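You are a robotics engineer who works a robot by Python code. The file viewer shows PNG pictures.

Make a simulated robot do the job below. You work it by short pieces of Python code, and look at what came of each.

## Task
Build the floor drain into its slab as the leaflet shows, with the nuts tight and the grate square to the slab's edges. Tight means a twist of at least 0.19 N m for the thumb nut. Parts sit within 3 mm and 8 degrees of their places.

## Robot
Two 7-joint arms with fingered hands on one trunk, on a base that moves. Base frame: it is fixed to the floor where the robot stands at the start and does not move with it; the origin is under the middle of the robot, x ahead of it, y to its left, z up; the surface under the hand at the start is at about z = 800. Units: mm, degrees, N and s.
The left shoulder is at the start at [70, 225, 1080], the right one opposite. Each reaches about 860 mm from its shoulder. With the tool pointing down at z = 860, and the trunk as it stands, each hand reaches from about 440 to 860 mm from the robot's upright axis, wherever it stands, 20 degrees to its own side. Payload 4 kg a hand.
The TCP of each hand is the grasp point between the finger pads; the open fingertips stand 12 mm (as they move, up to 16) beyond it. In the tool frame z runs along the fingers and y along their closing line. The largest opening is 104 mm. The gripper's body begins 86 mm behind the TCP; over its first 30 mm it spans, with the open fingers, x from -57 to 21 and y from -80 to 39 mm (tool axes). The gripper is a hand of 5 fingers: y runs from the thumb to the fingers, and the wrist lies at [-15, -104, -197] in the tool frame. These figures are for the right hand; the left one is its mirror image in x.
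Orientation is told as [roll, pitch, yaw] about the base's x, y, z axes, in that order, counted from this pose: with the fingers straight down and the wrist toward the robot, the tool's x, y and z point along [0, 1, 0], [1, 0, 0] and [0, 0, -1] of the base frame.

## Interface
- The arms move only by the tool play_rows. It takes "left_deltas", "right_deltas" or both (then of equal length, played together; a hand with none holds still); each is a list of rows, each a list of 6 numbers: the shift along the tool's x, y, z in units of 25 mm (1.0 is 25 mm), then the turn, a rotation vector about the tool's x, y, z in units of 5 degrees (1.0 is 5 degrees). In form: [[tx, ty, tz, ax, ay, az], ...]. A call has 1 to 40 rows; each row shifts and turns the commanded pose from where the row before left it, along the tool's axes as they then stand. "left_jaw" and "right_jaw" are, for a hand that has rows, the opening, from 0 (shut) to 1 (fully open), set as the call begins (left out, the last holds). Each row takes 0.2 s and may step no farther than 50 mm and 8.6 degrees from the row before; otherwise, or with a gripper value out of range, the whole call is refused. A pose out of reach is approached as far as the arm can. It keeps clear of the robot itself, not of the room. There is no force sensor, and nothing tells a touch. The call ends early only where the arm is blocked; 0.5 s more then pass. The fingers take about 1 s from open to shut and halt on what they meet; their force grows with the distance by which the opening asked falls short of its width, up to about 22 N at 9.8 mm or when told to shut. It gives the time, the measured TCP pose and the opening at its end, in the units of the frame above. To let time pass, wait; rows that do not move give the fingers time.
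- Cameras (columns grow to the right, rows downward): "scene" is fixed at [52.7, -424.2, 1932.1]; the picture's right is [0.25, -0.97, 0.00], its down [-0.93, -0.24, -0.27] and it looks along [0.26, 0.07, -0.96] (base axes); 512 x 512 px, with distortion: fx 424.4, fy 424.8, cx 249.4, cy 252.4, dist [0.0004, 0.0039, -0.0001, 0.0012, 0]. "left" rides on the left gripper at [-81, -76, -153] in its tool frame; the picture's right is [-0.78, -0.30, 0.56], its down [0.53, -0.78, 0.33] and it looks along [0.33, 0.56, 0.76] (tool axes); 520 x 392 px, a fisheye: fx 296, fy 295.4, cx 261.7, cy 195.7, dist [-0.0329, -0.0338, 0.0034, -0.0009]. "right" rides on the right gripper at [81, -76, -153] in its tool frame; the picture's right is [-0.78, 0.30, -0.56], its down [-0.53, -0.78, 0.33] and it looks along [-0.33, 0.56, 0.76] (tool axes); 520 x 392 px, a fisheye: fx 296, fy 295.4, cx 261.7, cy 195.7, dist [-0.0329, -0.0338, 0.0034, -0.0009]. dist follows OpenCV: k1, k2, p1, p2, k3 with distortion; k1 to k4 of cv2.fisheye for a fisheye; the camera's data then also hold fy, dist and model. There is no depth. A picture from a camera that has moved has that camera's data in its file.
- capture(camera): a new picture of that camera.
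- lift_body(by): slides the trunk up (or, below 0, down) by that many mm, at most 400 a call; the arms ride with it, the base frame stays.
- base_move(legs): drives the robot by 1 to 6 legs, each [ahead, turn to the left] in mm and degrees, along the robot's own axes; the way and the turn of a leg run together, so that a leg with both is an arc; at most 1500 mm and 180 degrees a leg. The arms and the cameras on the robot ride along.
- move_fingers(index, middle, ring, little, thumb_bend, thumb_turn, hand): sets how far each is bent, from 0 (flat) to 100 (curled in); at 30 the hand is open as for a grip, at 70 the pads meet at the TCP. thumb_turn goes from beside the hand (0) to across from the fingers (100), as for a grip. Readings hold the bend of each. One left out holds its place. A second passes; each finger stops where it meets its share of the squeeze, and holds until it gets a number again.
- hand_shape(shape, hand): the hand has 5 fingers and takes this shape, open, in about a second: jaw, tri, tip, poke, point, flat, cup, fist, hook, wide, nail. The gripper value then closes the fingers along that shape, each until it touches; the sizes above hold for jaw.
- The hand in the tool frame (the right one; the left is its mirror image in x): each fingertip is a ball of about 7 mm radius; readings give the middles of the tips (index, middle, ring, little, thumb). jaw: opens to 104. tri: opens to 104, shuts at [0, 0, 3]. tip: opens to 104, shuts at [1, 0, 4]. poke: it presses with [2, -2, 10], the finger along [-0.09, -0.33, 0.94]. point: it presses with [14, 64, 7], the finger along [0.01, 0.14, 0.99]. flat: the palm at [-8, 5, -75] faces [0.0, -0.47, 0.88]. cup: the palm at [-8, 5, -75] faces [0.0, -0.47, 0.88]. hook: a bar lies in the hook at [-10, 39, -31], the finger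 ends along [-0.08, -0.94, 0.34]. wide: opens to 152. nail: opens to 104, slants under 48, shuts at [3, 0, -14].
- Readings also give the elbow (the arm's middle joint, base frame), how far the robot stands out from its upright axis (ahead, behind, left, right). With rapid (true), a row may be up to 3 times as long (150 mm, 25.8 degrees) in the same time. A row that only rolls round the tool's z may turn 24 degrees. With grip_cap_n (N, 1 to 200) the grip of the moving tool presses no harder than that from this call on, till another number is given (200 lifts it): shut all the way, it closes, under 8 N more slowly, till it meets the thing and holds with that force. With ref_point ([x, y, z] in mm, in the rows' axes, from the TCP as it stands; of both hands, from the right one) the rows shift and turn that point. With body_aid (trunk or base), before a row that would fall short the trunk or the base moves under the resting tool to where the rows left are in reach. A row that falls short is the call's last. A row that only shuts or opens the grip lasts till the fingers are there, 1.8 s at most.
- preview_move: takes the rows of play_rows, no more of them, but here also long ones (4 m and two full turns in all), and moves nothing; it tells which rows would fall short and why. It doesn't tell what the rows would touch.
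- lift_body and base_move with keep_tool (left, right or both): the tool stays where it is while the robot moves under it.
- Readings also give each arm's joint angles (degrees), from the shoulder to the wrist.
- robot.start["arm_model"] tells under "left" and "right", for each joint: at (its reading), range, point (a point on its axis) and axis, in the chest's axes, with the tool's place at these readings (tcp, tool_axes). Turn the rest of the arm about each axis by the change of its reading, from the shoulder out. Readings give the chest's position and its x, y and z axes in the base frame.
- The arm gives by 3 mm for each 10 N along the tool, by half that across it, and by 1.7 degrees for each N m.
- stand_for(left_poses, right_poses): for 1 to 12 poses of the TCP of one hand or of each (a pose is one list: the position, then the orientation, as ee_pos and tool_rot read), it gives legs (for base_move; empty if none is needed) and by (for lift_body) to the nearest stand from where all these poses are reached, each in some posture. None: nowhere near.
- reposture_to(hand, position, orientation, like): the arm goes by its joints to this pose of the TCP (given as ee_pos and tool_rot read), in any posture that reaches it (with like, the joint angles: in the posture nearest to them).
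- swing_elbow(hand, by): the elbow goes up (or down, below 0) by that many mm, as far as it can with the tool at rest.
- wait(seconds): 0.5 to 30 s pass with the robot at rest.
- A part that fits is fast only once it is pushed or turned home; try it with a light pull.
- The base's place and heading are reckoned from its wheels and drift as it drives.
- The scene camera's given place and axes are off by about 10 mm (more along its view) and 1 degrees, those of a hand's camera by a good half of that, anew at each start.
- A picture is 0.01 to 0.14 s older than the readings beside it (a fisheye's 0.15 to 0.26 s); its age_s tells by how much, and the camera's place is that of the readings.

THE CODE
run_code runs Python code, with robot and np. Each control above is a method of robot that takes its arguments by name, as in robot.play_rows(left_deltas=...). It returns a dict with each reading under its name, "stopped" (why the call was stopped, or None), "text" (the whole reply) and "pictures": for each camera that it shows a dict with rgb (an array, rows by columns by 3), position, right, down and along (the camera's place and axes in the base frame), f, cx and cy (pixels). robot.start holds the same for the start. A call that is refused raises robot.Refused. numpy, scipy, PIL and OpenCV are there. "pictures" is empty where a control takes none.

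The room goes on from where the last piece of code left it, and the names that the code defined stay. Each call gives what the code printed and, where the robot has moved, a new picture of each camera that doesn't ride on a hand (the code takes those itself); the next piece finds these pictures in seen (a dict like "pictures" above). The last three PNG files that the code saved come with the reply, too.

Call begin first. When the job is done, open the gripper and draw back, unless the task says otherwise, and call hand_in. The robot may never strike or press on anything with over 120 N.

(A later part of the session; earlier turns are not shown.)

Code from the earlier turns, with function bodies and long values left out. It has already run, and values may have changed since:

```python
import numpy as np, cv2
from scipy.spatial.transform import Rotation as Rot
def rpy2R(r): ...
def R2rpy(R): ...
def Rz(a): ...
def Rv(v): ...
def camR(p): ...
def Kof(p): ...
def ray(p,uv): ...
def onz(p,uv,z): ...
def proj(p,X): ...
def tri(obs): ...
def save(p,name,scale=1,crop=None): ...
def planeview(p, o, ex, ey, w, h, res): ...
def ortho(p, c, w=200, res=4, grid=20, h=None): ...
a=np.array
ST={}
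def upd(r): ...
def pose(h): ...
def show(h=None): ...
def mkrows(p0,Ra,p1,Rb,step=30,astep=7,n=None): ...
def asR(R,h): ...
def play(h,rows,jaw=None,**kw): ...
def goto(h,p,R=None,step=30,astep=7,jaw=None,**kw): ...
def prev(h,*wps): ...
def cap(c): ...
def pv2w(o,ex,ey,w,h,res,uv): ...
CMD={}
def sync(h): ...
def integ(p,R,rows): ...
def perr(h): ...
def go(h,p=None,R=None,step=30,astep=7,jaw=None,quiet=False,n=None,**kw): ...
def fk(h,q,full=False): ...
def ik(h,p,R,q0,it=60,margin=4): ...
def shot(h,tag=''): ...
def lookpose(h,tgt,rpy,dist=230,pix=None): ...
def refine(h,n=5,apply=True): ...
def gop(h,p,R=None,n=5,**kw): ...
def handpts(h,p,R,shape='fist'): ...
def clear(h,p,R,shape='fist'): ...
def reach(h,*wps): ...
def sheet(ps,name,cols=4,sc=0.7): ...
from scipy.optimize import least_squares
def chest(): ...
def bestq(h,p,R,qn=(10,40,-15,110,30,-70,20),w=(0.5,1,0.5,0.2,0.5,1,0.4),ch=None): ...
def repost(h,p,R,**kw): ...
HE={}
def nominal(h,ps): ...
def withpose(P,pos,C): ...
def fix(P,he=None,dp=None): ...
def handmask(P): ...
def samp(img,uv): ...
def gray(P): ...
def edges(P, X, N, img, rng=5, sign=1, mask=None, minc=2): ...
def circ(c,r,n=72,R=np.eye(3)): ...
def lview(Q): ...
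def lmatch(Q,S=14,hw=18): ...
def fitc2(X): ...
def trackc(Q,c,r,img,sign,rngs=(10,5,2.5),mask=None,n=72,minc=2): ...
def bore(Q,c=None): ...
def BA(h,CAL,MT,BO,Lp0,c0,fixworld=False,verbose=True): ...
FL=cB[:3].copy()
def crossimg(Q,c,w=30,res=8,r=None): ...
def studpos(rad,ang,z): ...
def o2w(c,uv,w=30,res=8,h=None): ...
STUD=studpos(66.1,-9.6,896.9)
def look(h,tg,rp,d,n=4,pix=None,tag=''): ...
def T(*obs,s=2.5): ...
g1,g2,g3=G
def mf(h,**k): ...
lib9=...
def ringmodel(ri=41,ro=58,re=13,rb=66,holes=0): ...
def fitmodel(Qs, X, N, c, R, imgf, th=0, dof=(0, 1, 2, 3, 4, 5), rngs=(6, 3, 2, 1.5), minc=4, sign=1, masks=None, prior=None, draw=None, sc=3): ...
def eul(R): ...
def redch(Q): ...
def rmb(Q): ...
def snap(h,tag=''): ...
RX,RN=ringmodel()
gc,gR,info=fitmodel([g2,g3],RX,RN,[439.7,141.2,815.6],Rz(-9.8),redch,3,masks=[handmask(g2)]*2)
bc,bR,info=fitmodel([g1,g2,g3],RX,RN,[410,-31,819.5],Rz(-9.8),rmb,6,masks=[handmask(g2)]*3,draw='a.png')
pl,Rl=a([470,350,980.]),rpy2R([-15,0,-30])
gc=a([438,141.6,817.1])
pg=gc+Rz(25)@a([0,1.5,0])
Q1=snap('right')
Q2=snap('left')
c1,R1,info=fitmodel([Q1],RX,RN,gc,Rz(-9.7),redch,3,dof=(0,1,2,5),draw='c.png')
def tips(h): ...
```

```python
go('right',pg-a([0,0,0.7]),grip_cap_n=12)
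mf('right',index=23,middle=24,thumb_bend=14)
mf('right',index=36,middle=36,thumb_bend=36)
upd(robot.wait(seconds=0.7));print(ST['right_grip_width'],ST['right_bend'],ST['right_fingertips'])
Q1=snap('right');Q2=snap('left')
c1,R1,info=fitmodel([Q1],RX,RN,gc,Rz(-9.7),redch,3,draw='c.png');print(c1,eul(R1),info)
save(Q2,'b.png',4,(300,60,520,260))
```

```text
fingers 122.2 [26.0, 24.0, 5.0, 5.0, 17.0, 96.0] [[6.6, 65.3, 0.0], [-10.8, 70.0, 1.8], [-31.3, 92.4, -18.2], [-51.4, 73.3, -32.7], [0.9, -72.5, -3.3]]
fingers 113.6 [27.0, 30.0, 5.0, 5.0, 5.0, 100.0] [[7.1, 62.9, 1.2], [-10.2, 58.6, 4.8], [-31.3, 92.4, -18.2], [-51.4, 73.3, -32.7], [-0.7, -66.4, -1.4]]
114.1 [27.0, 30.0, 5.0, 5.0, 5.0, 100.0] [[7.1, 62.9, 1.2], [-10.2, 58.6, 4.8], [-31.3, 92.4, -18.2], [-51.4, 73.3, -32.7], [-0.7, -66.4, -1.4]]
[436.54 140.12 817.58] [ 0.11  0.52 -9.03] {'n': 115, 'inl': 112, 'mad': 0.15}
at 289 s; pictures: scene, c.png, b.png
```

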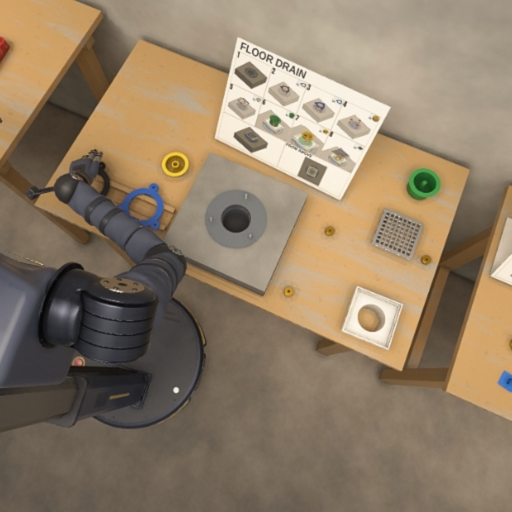

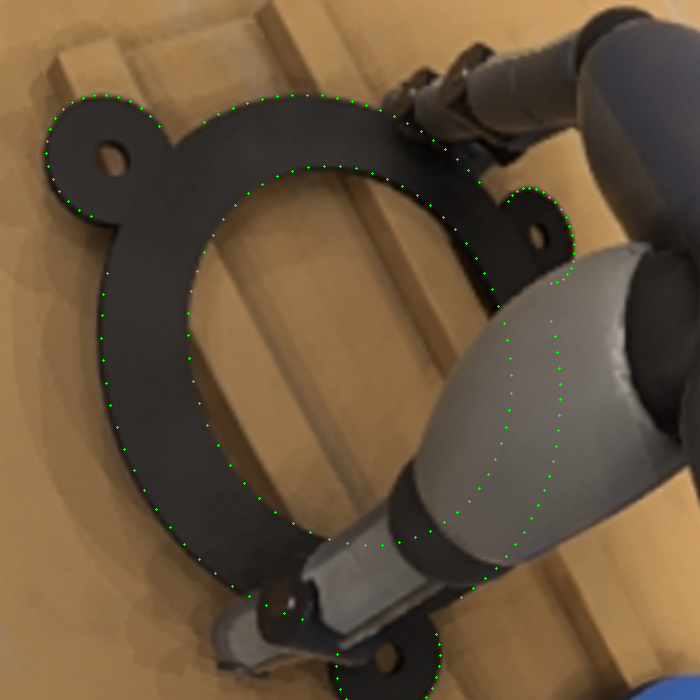

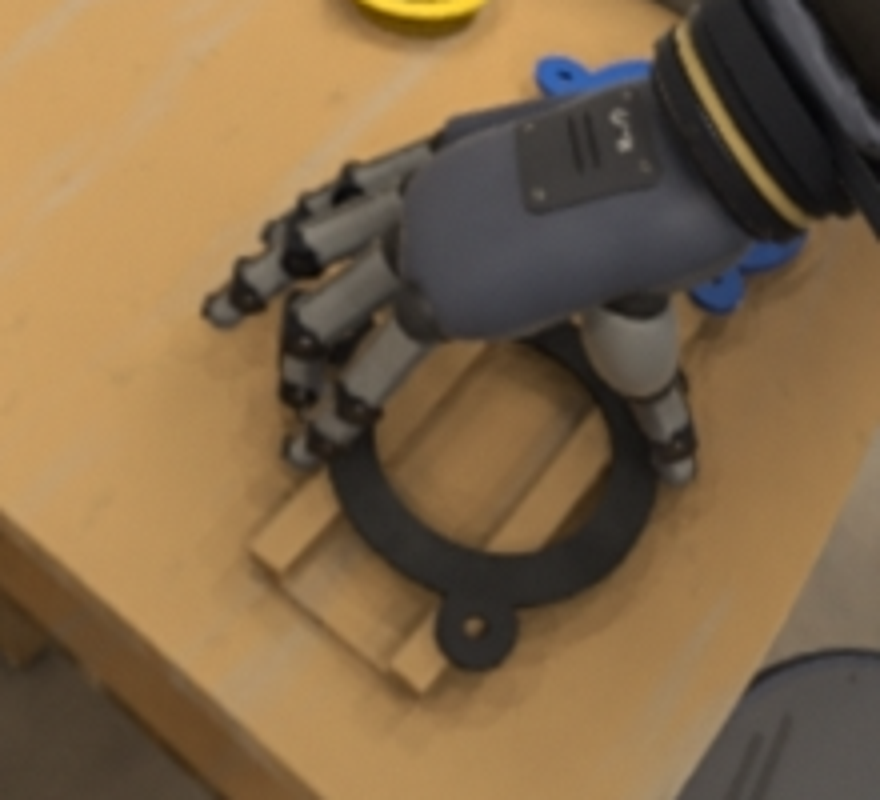

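```python
def inhand(Q,c,R): p,Rt=Q['tool'];return Rt.T@(c-p),Rt.T@R
def fromhand(h,ih): p,Rt=CMD[h];return p+Rt@ih[0],Rt@ih[1]
ih=inhand(Q1,c1,R1);print(ih[0])
go('right',pg+a([0,0,30]),step=6)
Q1=snap('right');Q2=snap('left')
c1,R1,info=fitmodel([Q1],RX,RN,*fromhand('right',ih),redch,3,draw='c.png');print(c1,eul(R1),info)
ih=inhand(Q1,c1,R1);print(ih[0],ST['right_fingertips'])
save(Q2,'b.png',4,(300,60,520,260))
```

```text
[-2.23 -1.95 -5.28]
[436.69 140.22 848.02] [-2.31 -0.94 -8.99] {'n': 127, 'inl': 124, 'mad': 0.15}
[-2.2  -1.77 -5.02] [[7.1, 62.9, 1.2], [-11.7, 60.2, 4.7], [-31.3, 92.4, -18.2], [-51.4, 73.3, -32.7], [-0.7, -66.4, -1.4]]
at 291 s; pictures: scene, c.png, b.png
```

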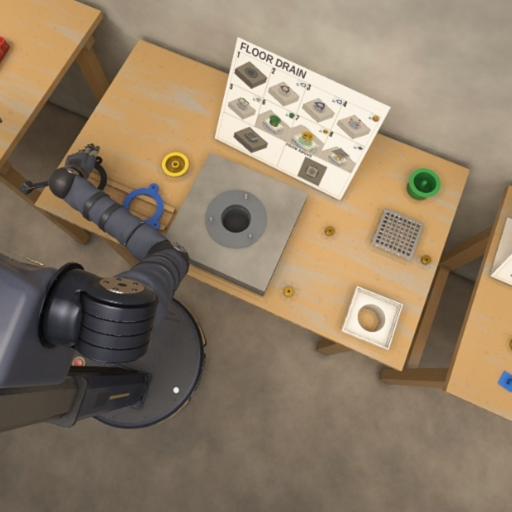

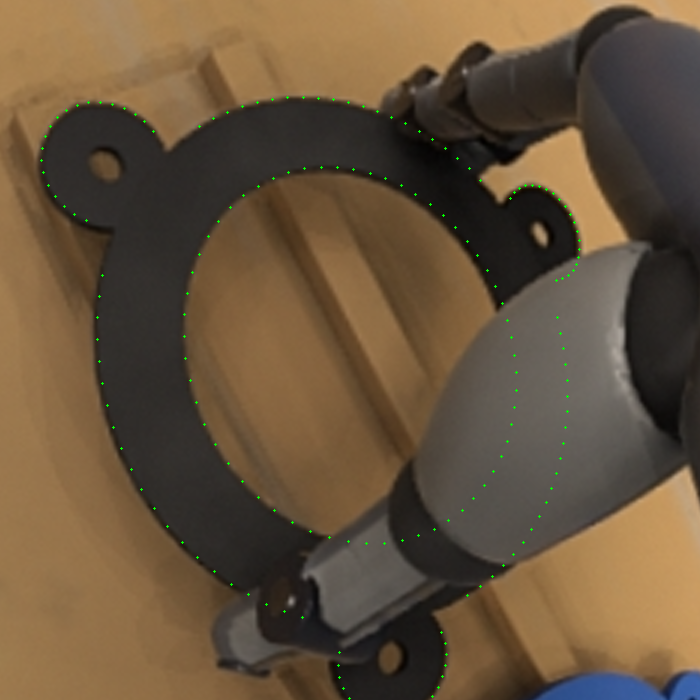

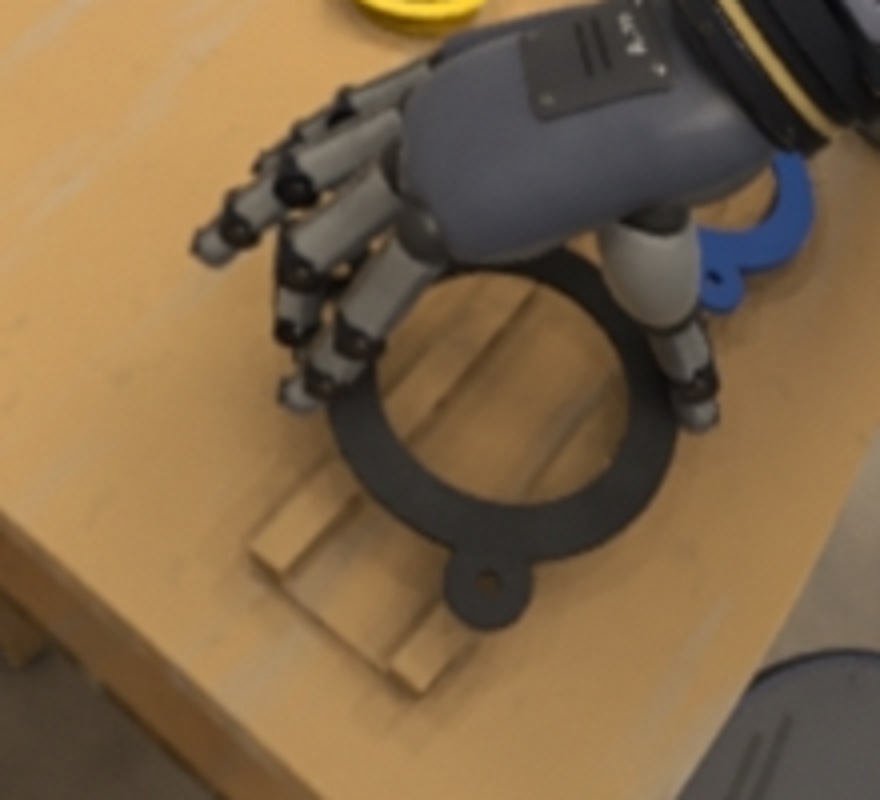

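```python
go('right',[436,140,960],step=15)
go('right',[424,-302,960],step=20);show('right')
def toolfor(ih,c,R): Rt=R@ih[1].T;return a(c)-Rt@ih[0],Rt
go('left',[450,250,1060],[-10,0,-30],quiet=True)
p,R=lookpose('left',FL+a([0,0,20]),[-32,0,-35],330,pix=(0.35,-0.1));print(p,clear('left',p,R),bestq('left',p,R),p+R@HE['left'][0])
OBS=(p,R)
if reach('left',(p,R)): go('left',p,R,quiet=True);refine('left',5)
refine('right',4)
Q1=snap('right');Q2=snap('left')
c1,R1,info=fitmodel([Q1],RX,RN,*fromhand('right',ih),redch,3,draw='c.png');print(c1,eul(R1),info)
ih=inhand(Q1,c1,R1);print(ih[0],ST['right_fingertips'])
save(Q2,'b.png',2.5)
```

```text
right [423.2, -304.5, 960.0] [0.1, -0.1, 25.1] w 113.6 J [10.0, 77.1, -38.2, 121.9, 48.5, -39.2, 24.7] elb [100.6, -544.3, 1248.5] t 298.3
[ 430.53 -138.2   966.05] (np.float64(945.0), np.float64(238.0)) (array([ 28.47,   8.93, -51.55,  98.09,  40.55, -62.08,  30.8 ]), np.float64(0.0020518570080147384)) [ 374.29  -92.08 1132.79]
[ 423.16 -307.46  962.57] [-3.69 -2.16 -8.81] {'n': 105, 'inl': 103, 'mad': 0.18}
[-2.08 -1.63 -4.68] [[7.1, 62.9, 1.2], [-11.7, 60.2, 4.7], [-31.3, 92.4, -18.2], [-51.4, 73.3, -32.7], [-0.9, -65.1, -0.5]]
at 310 s; pictures: scene, c.png, b.png
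```

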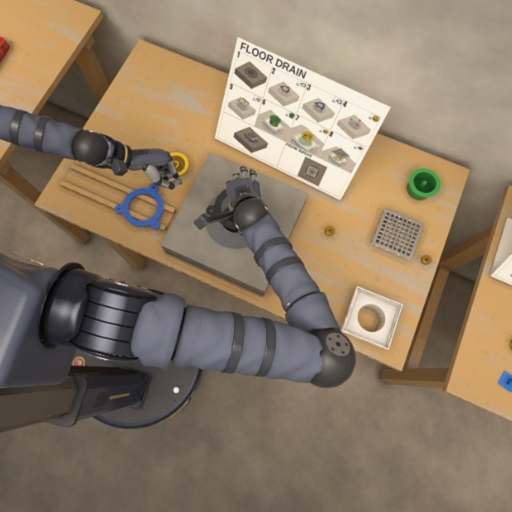

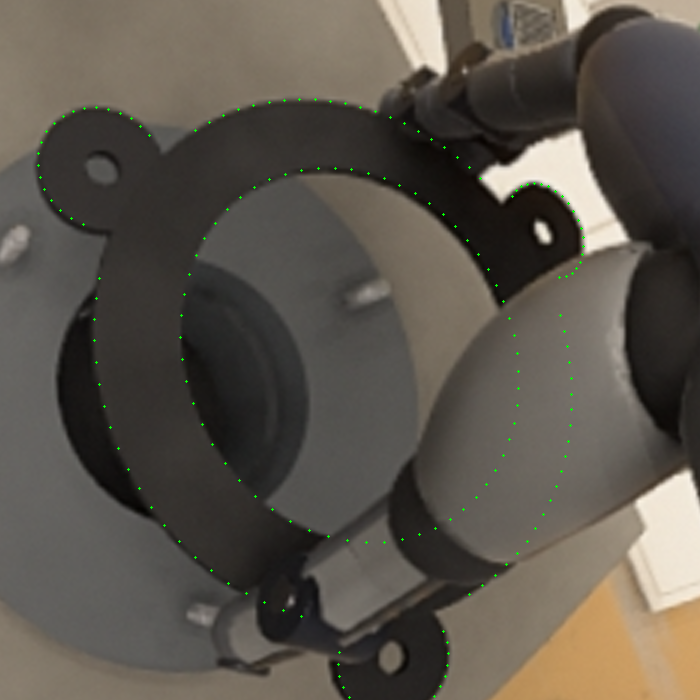

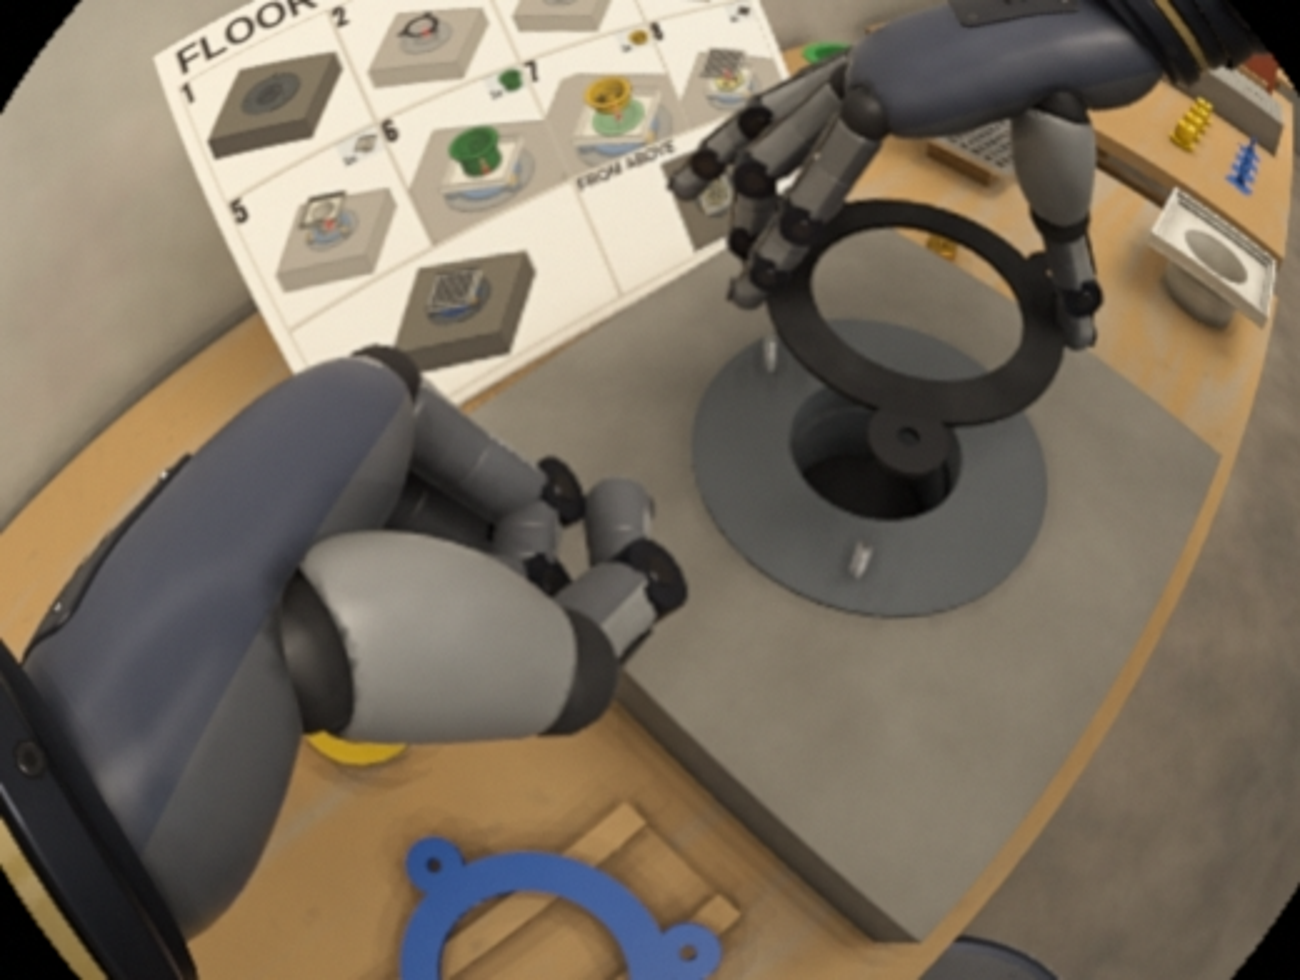

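```python
def flch(Q): im=Q['rgb'].astype(float);return im[...,0]-0.5*im[...,2]
OX,ON=circ([0,0,0],84.21,120)
def loc(Q,dof=(0,1),draw=None):
    c,R,info=fitmodel([Q],OX,ON,[424.02,-302.38,FL[2]],np.eye(3),flch,0,dof=dof,rngs=(3,2,1.5),minc=3,draw=draw)
    return c-a([424.02,-302.38,FL[2]]),info
def shiftQ(Q,d):
    Q=dict(Q);Q['position']=Q['position']-d;Q['tool']=(Q['tool'][0]-d,Q['tool'][1]);return Q
def mark(Q,pts,name=None,sc=4,w=170,ctr=None,col=(255,0,0),h=None):
    im=cv2.resize(Q['rgb'],None,fx=sc,fy=sc,interpolation=cv2.INTER_CUBIC);u=proj(Q,a(pts).reshape(-1,3))
    for p in u: cv2.circle(im,tuple(int(round(v)) for v in (p+.5)*sc-.5),1 if len(u)>12 else 2,col,-1)
    m=((u.mean(0) if ctr is None else proj(Q,ctr))*sc).astype(int);W=int(w*sc/2);H=int((h or w)*sc/2);im=np.pad(im,((H,H),(W,W),(0,0)));m=np.clip(m,0,[519*sc,391*sc]);im=im[m[1]:m[1]+2*H,m[0]:m[0]+2*W]
    if name: save(im,name)
    return im
def ringcheck(imgf,th,RXN=None):
    global ih
    X,N=RXN or (RX,RN)
    Q1=snap('right');Q2=snap('left');d1,i1=loc(Q1);d2,i2=loc(Q2);print('loc',d1,i1,d2,i2)
    Q1=shiftQ(Q1,d1);Q2=shiftQ(Q2,d2);c0,R0_=fromhand('right',ih)
    c1,R1,info=fitmodel([Q1],X,N,c0-d1,R0_,imgf,th,rngs=(4,2,1.5));print('R ',c1-FL,eul(R1),info)
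    ih=inhand(Q1,c1,R1)
    c2,R2,info=fitmodel([Q2],X,N,c1,R1,imgf,th,rngs=(4,2,1.5));print('L ',c2-FL,eul(R2),info)
    c3,R3,info=fitmodel([Q1,Q2],X,N,c1,R1,imgf,th,rngs=(3,2,1.5));print('RL',c3-FL,eul(R3),info)
    pts=[a([s[0],s[1],c3[2]]) for s in STUD]
    mark(Q1,pts,'a.png',4,270);mark(Q2,pts,'b.png',5,200)
    return c3,R3,Q1,Q2
p,R=toolfor(ih,[FL[0],FL[1],905],Rz(-9.6));print(p,R2rpy(R))
go('right',p,R,step=12);go('right',n=1)
c3,R3,Q1,Q2=ringcheck(redch,3)
```

```text
[ 424.8 -299.4  900.5] [ 4.37 -0.33 24.37]
loc [ 0.18 -0.98  0.  ] {'n': 55, 'inl': 46, 'mad': 0.26} [0.3  0.85 0.  ] {'n': 65, 'inl': 64, 'mad': 0.13}
R  [-0.31  1.14 29.39] [-0.29 -0.06 -9.7 ] {'n': 94, 'inl': 90, 'mad': 0.18}
L  [ 0.18  2.1  29.6 ] [-0.59 -0.39 -9.66] {'n': 82, 'inl': 80, 'mad': 0.15}
RL [-0.04  1.29 28.95] [-0.7  -0.3  -9.83] {'n': 165, 'inl': 156, 'mad': 0.18}
at 312 s; pictures: scene, a.png, b.png
```

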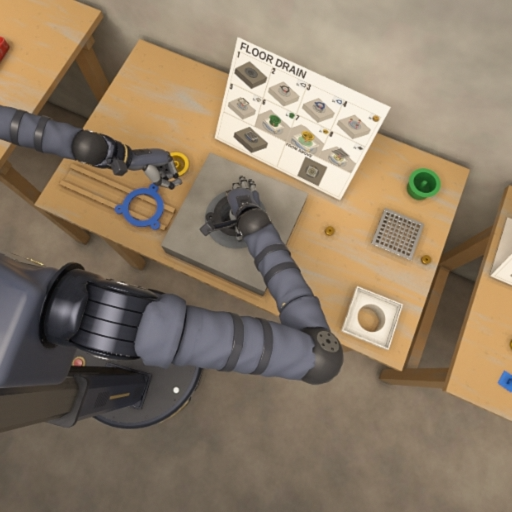

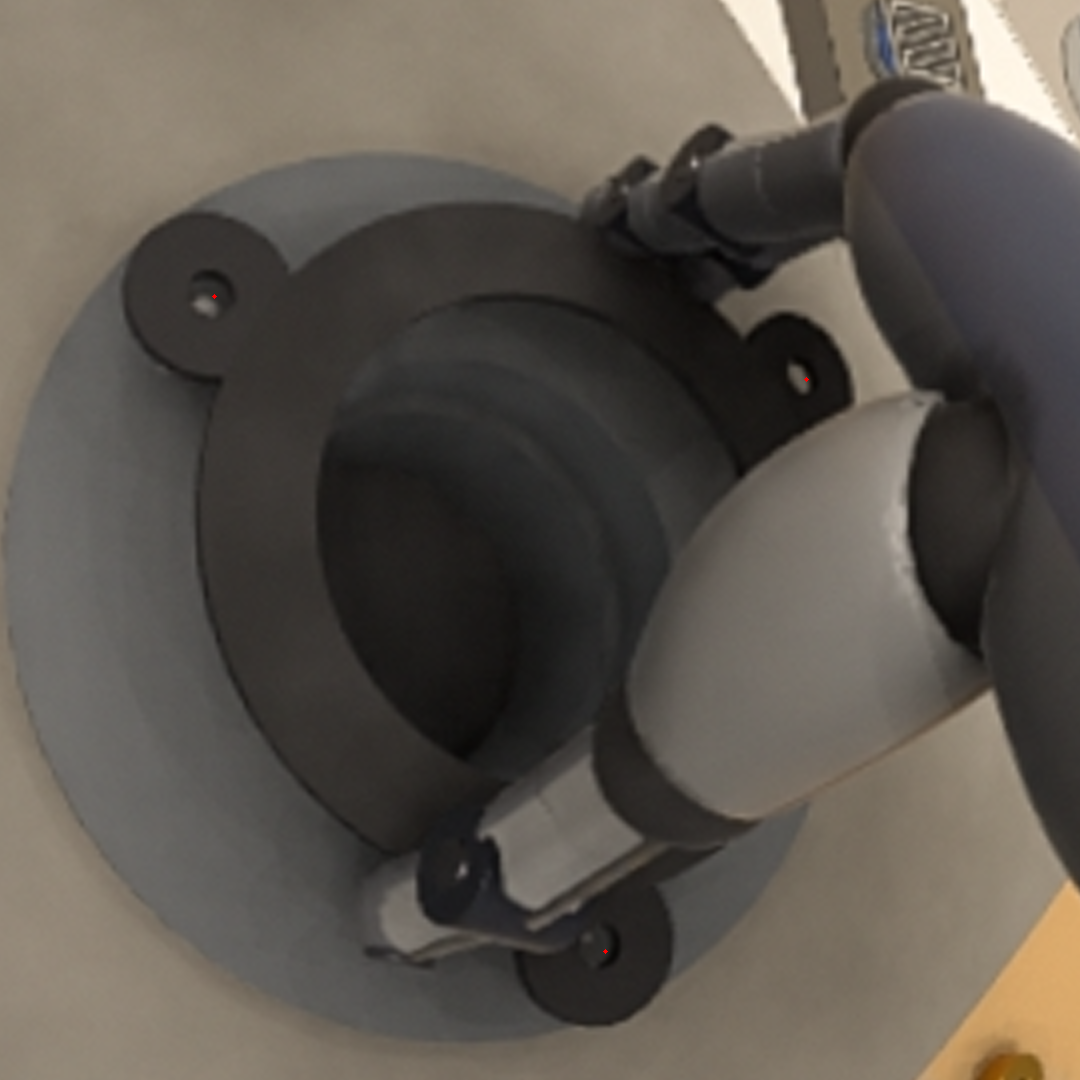

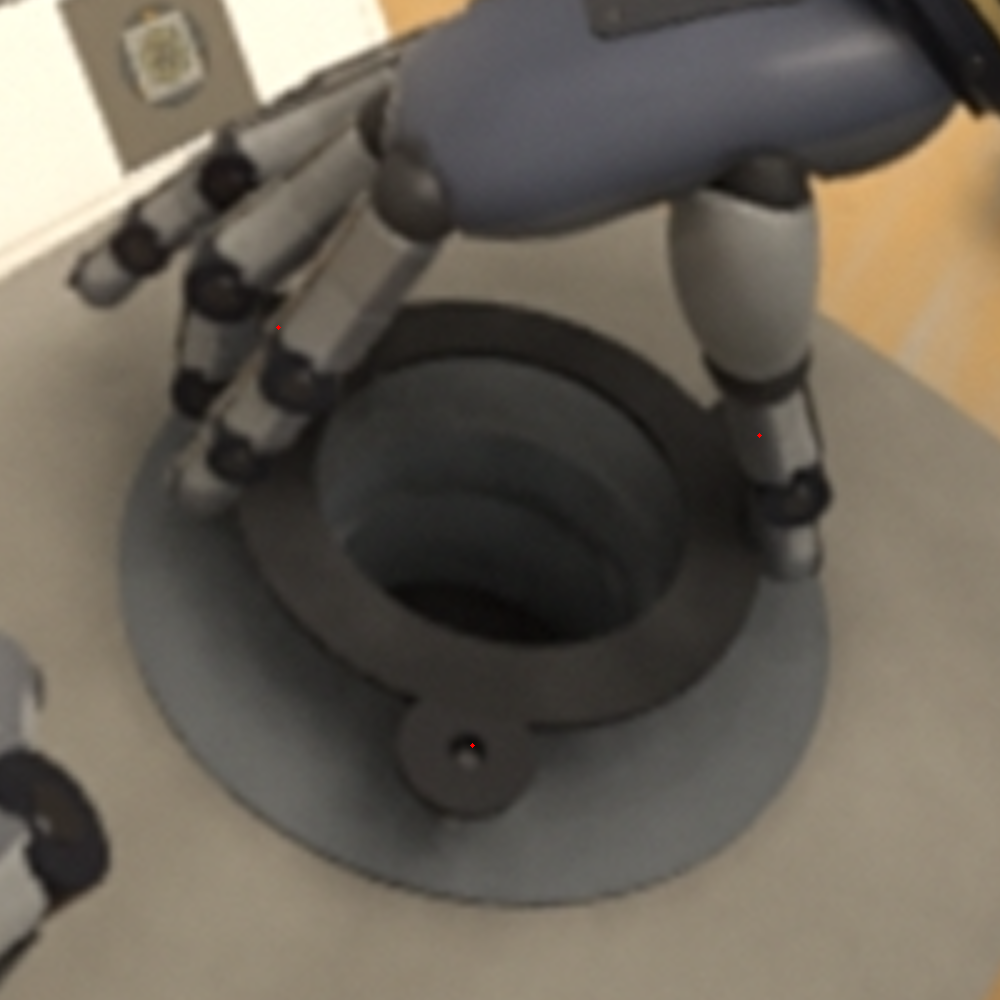

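```python
def correct(h,c,R,ct,Rt,**kw):
    # move so that a held thing now at (c,R) comes to (ct,Rt)
    p0,Ra=CMD[h];D=Rt@R.T
    return go(h,a(ct)+D@(p0-c),D@Ra,**kw)
correct('right',c3,R3,[FL[0],FL[1],c3[2]-2],Rz(-9.6))
go('right',CMD['right'][0]-a([0,0,9]),step=2)
c3,R3,Q1,Q2=ringcheck(redch,3)
```

```text
loc [ 0.09 -0.77  0.  ] {'n': 74, 'inl': 61, 'mad': 0.37} [0.45 0.95 0.  ] {'n': 73, 'inl': 73, 'mad': 0.14}
R  [-0.54 -0.12 18.4 ] [-0.27 -0.51 -9.41] {'n': 85, 'inl': 82, 'mad': 0.13}
L  [ 0.16  1.3  21.12] [-1.48 -0.95 -9.61] {'n': 68, 'inl': 67, 'mad': 0.16}
RL [-0.39  0.09 18.34] [-0.88 -0.52 -9.61] {'n': 110, 'inl': 105, 'mad': 0.18}
at 314 s; pictures: scene, a.png, b.png
```

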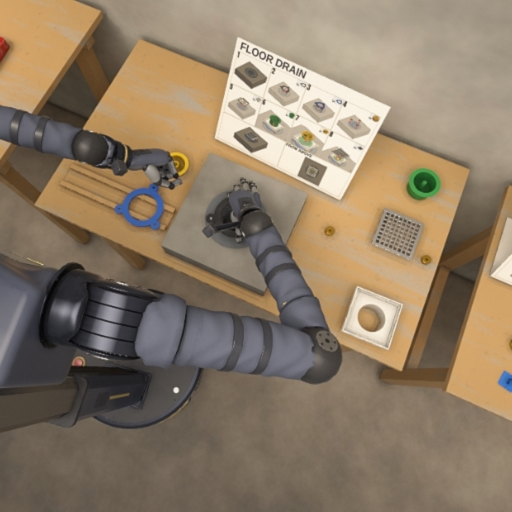

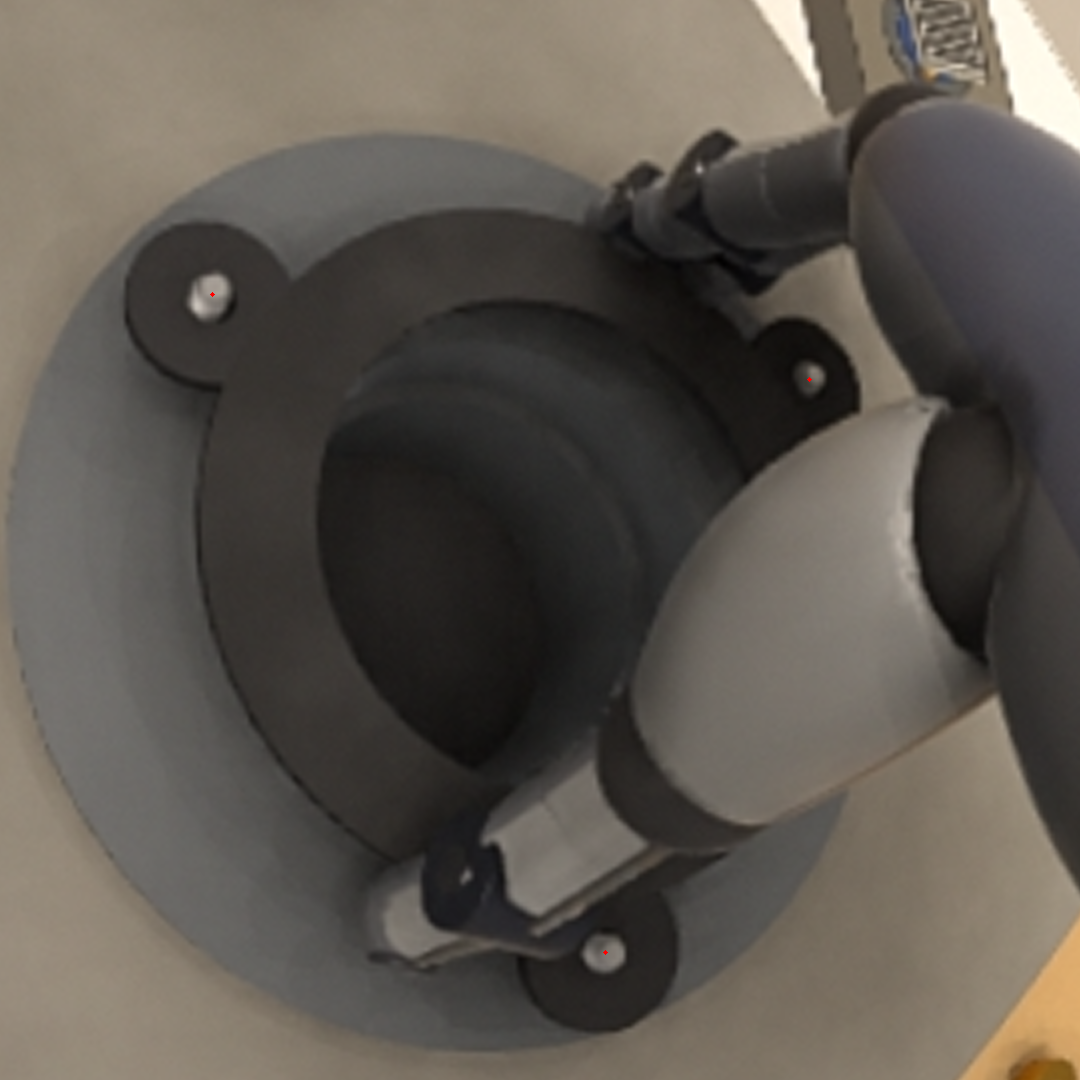

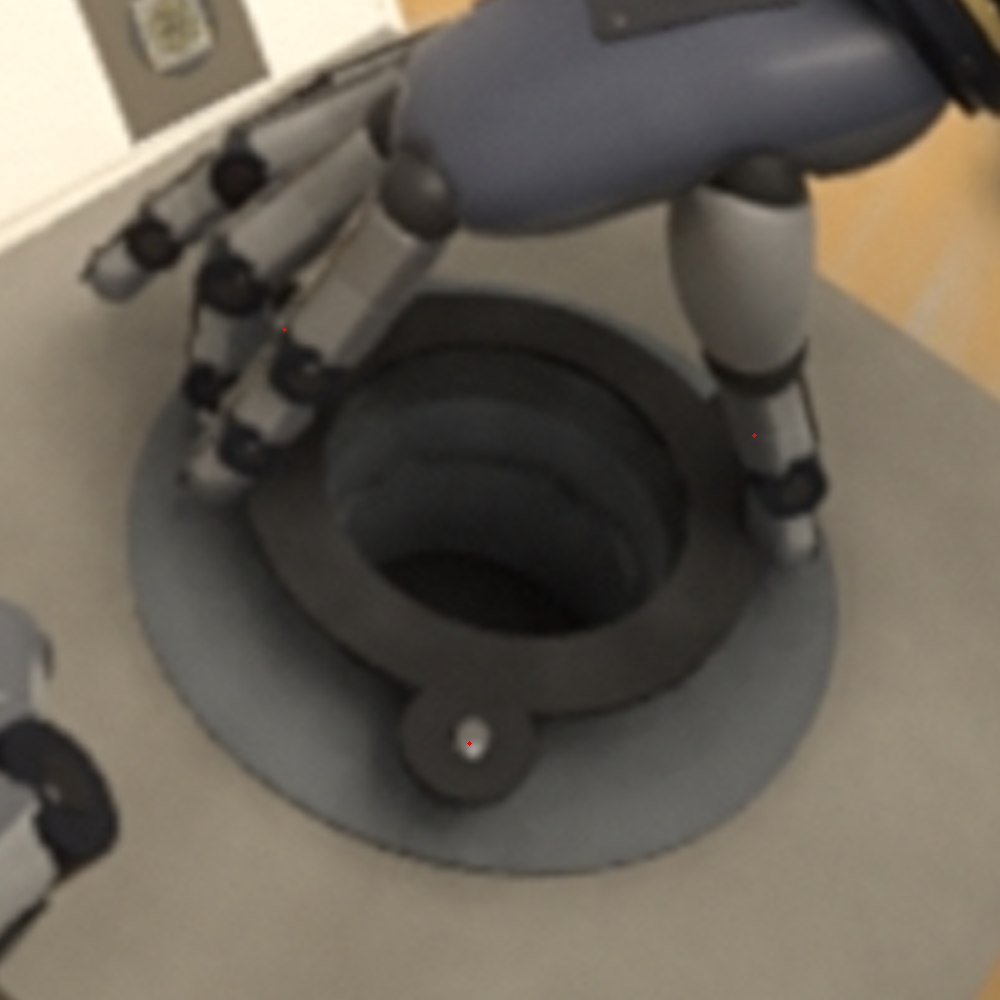

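```python
print(tips('right'))
go('right',CMD['right'][0]-a([0,0,1.5]),step=1)
mf('right',index=19,middle=20,thumb_bend=0)
go('right',CMD['right'][0]+a([0,0,60]),step=10);refine('right',3)
Q1=snap('right');Q2=snap('left');d1,i1=loc(Q1);d2,i2=loc(Q2);print(d1,d2);Q1=shiftQ(Q1,d1);Q2=shiftQ(Q2,d2)
print([ (c-FL,eul(R),i) for c,R,i in [fitmodel([Q1,Q2],RX,RN,FL+a([0,0,3]),Rz(-9.6),redch,3)]])
mark(Q1,STUD,'a.png',4,270);mark(Q2,STUD,'b.png',5,200)
```

```text
[[ 478.75 -267.33  889.93]
 [ 482.11 -285.39  884.79]
 [ 522.37 -292.06  905.61]
 [ 513.78 -319.43  918.1 ]
 [ 362.27 -323.78  890.53]]
fingers 135.9 [20.0, 20.0, 5.0, 5.0, 0.0, 99.0] [[7.9, 72.9, -4.4], [-11.1, 76.2, 0.0], [-31.3, 92.4, -18.2], [-51.4, 73.3, -32.7], [3.4, -78.0, -7.3]]
[ 1.01 -0.81  0.  ] [0.23 0.9  0.  ]
[(array([-0.6 ,  0.45,  5.5 ]), array([-0.8 ,  0.46, -9.58]), {'n': 214, 'inl': 201, 'mad': 0.21})]
at 320 s; pictures: scene, a.png, b.png
```

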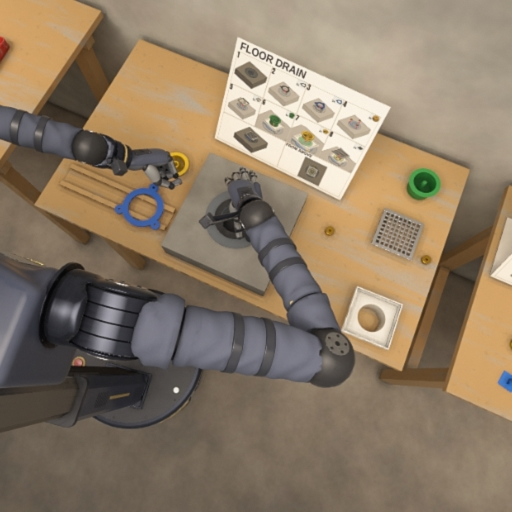

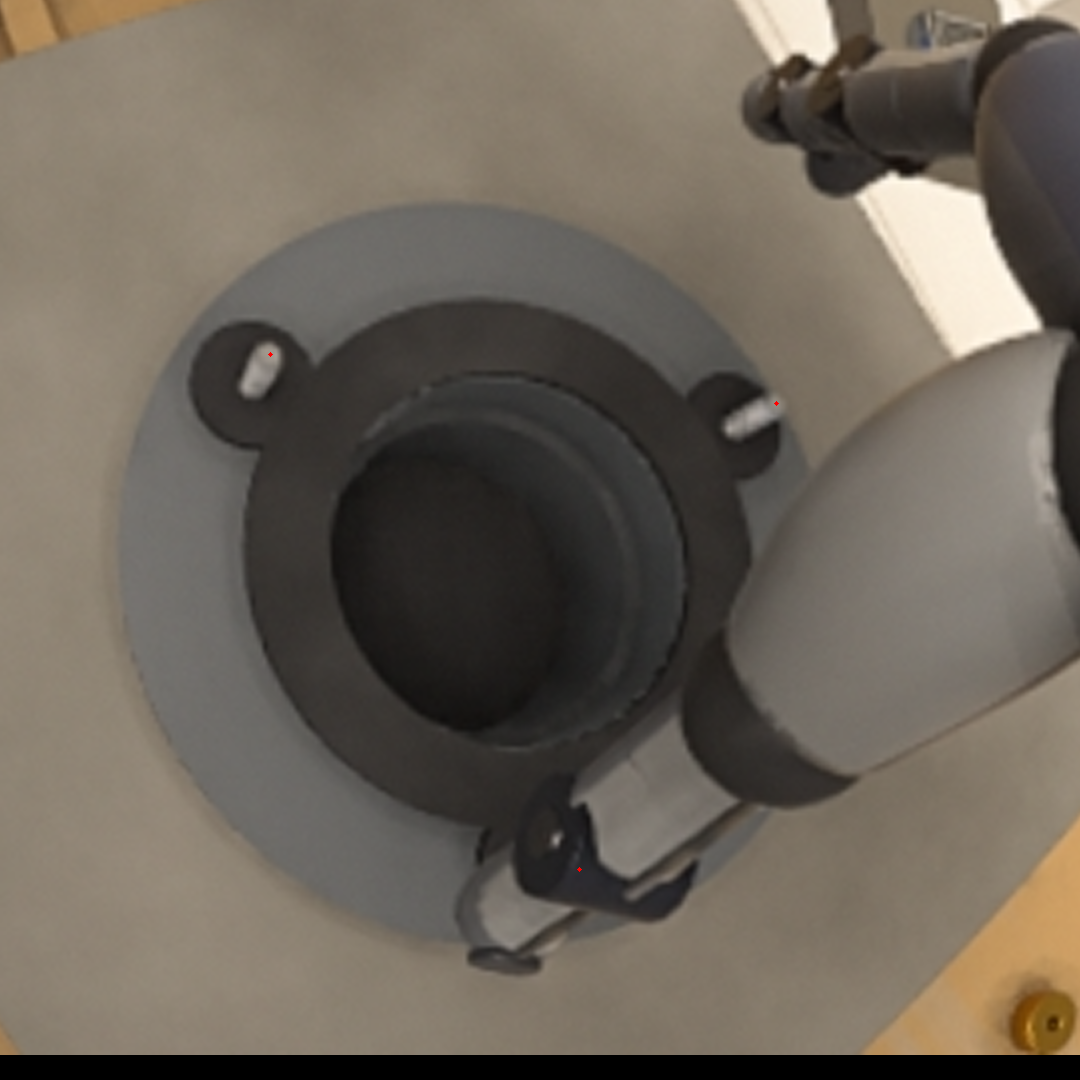

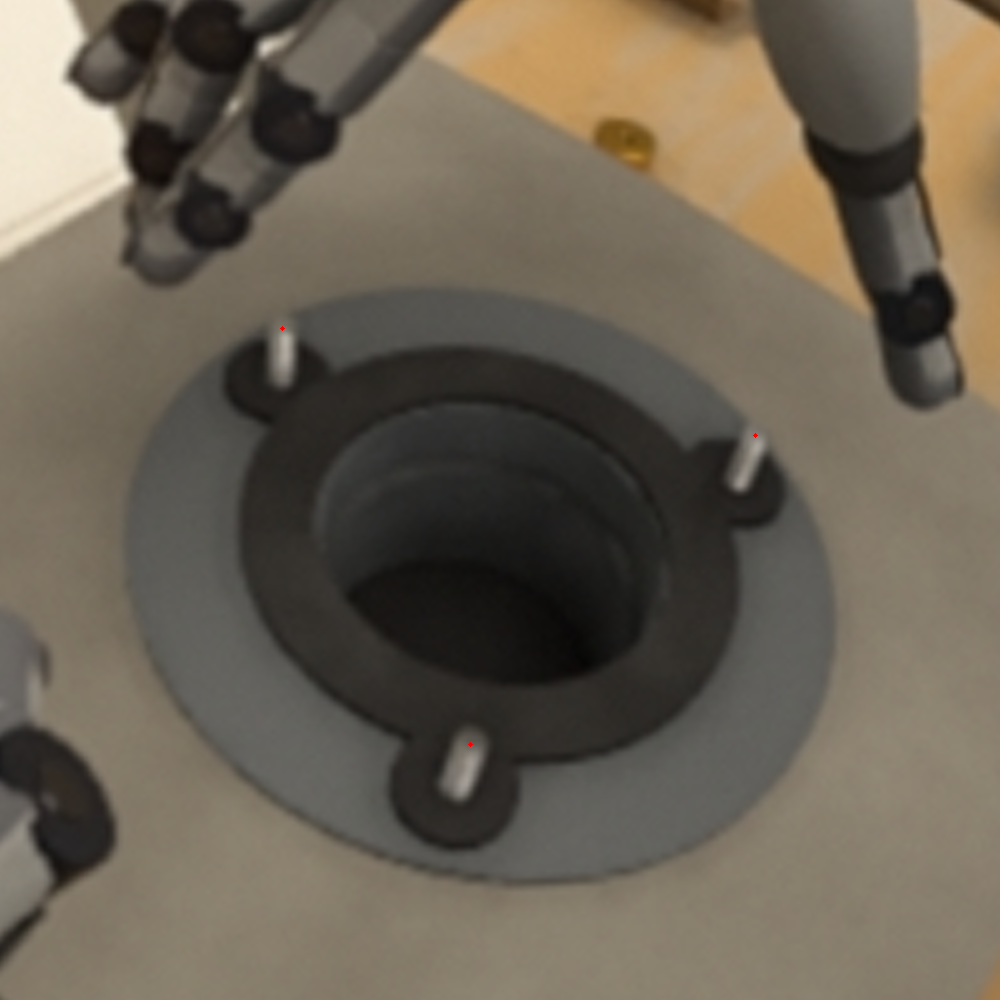

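```python
go('left',[450,50,1040],[-20,0,-30],quiet=True)
OBS2=(a([450,210,950.]),rpy2R([-20,0,-30]));go('left',*OBS2,quiet=True);refine('left',4)
pg=bc+Rz(25)@a([0,1.5,0])
go('right',[424,-302,970],[0,0,25],quiet=True);go('right',[pg[0],pg[1],950],quiet=True);gop('right',[pg[0],pg[1],850],[0,0,25]);show('right')
Q1=snap('right');Q2=snap('left')
c1,R1,info=fitmodel([Q1],RX,RN,bc,Rz(-9.7),rmb,6,dof=(0,1,2,5),draw='c.png');print(c1,eul(R1),info)
c2,R2,info=fitmodel([Q2],RX,RN,bc,Rz(-9.7),rmb,6,dof=(0,1,2,5));print(c2,eul(R2),info)
save(Q2,'b.png',2)
```

```text
right [409.5, -29.4, 849.5] [-0.1, 0.3, 24.9] w 135.8 J [17.7, 26.8, -60.8, 110.0, 4.7, -66.0, 42.0] elb [168.6, -355.5, 1042.2] t 336.1
[410.77 -32.13 820.08] [ 0.    0.   -9.66] {'n': 111, 'inl': 103, 'mad': 0.22}
[410.31 -32.95 820.58] [ 0.    0.   -9.51] {'n': 138, 'inl': 124, 'mad': 0.26}
at 336 s; pictures: scene, c.png, b.png
```

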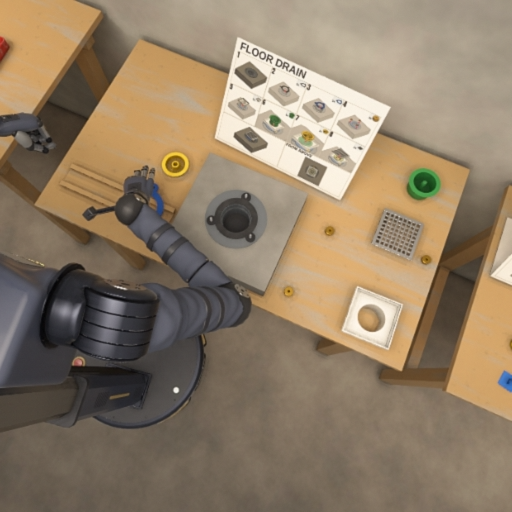

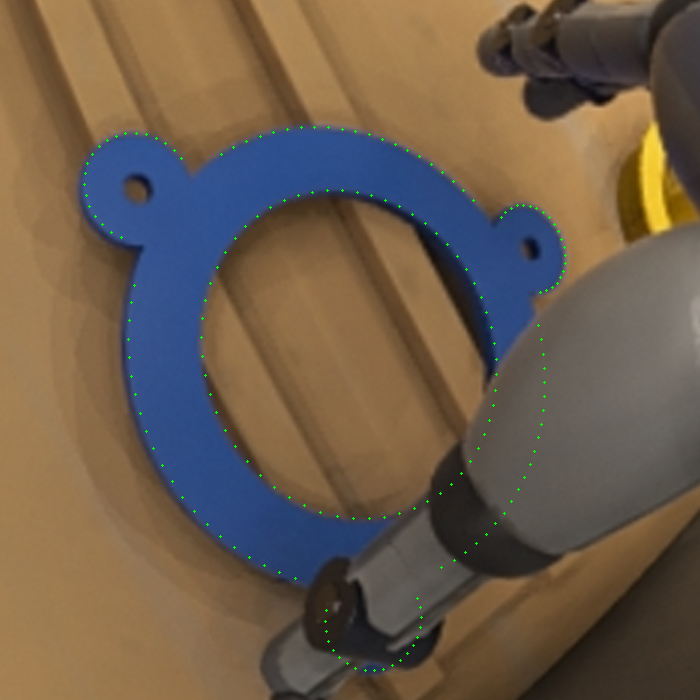

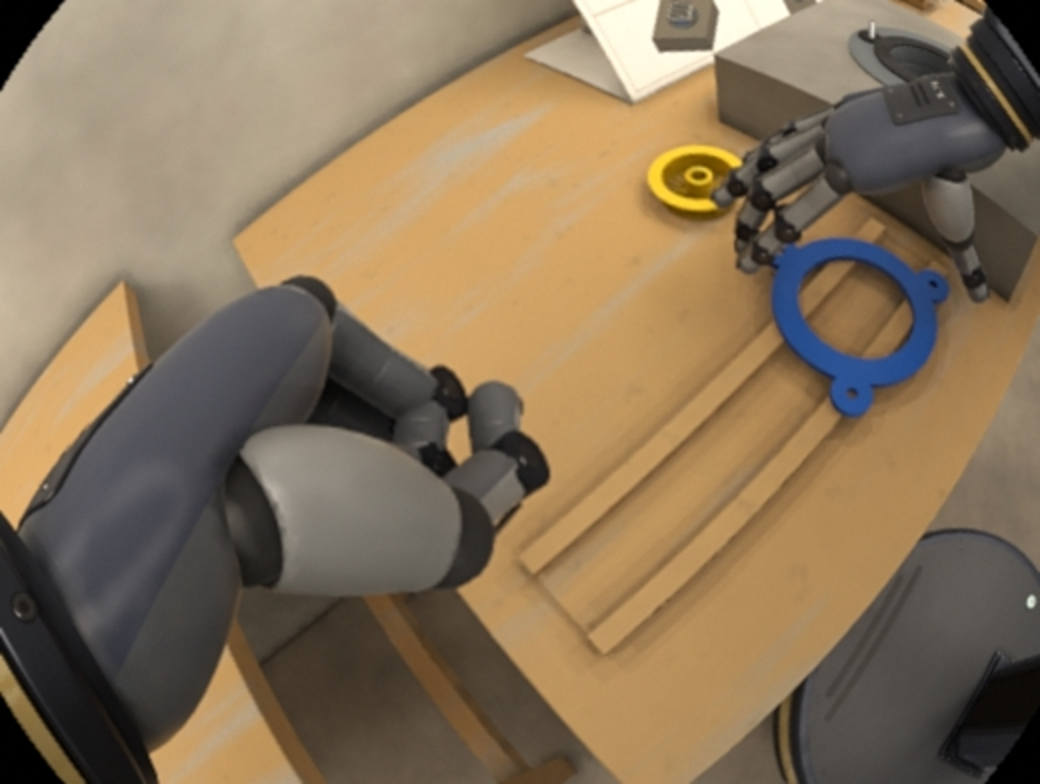

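```python
bc=a([410.7,-32.2,820.2]);pg=bc+Rz(25)@a([1.5,2.2,0]);pg[2]=815.3
go('right',pg,step=7,grip_cap_n=16)
mf('right',index=23,middle=24,thumb_bend=14)
mf('right',index=36,middle=36,thumb_bend=36)
upd(robot.wait(seconds=0.5))
Q1=snap('right');c1,R1,info=fitmodel([Q1],RX,RN,bc,Rz(-9.7),rmb,6);print(c1,eul(R1),info);ih=inhand(Q1,c1,R1);print(ih[0])
go('right',pg+a([0,0,30]),step=6)
Q1=snap('right');Q2=snap('left')
c1,R1,info=fitmodel([Q1],RX,RN,*fromhand('right',ih),rmb,6,draw='c.png');print(c1,eul(R1),info)
ih=inhand(Q1,c1,R1);print(ih[0],ST['right_fingertips'])
save(Q2,'b.png',4,(300,20,520,220))
```

```text
fingers 125.0 [23.0, 24.0, 5.0, 5.0, 20.0, 96.0] [[8.1, 68.5, -2.3], [-10.3, 69.0, 2.2], [-31.3, 92.4, -18.2], [-51.4, 73.3, -32.7], [0.4, -72.0, -2.5]]
fingers 113.4 [27.0, 30.0, 5.0, 5.0, 8.0, 99.0] [[6.3, 62.0, 1.3], [-12.4, 59.1, 3.4], [-31.3, 92.4, -18.2], [-51.4, 73.3, -32.7], [-0.2, -66.0, -1.0]]
[407.81 -28.14 819.92] [  0.31   0.41 -13.57] {'n': 85, 'inl': 80, 'mad': 0.26}
[ 2.7  -2.41 -4.62]
[410.43 -31.34 848.69] [-3.93 -3.19 -9.3 ] {'n': 96, 'inl': 88, 'mad': 0.25}
[-1.31 -1.38 -3.39] [[5.8, 62.5, 2.1], [-12.4, 59.1, 3.4], [-31.3, 92.4, -18.2], [-51.4, 73.3, -32.7], [-1.4, -65.5, -1.1]]
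at 342 s; pictures: scene, c.png, b.png
```

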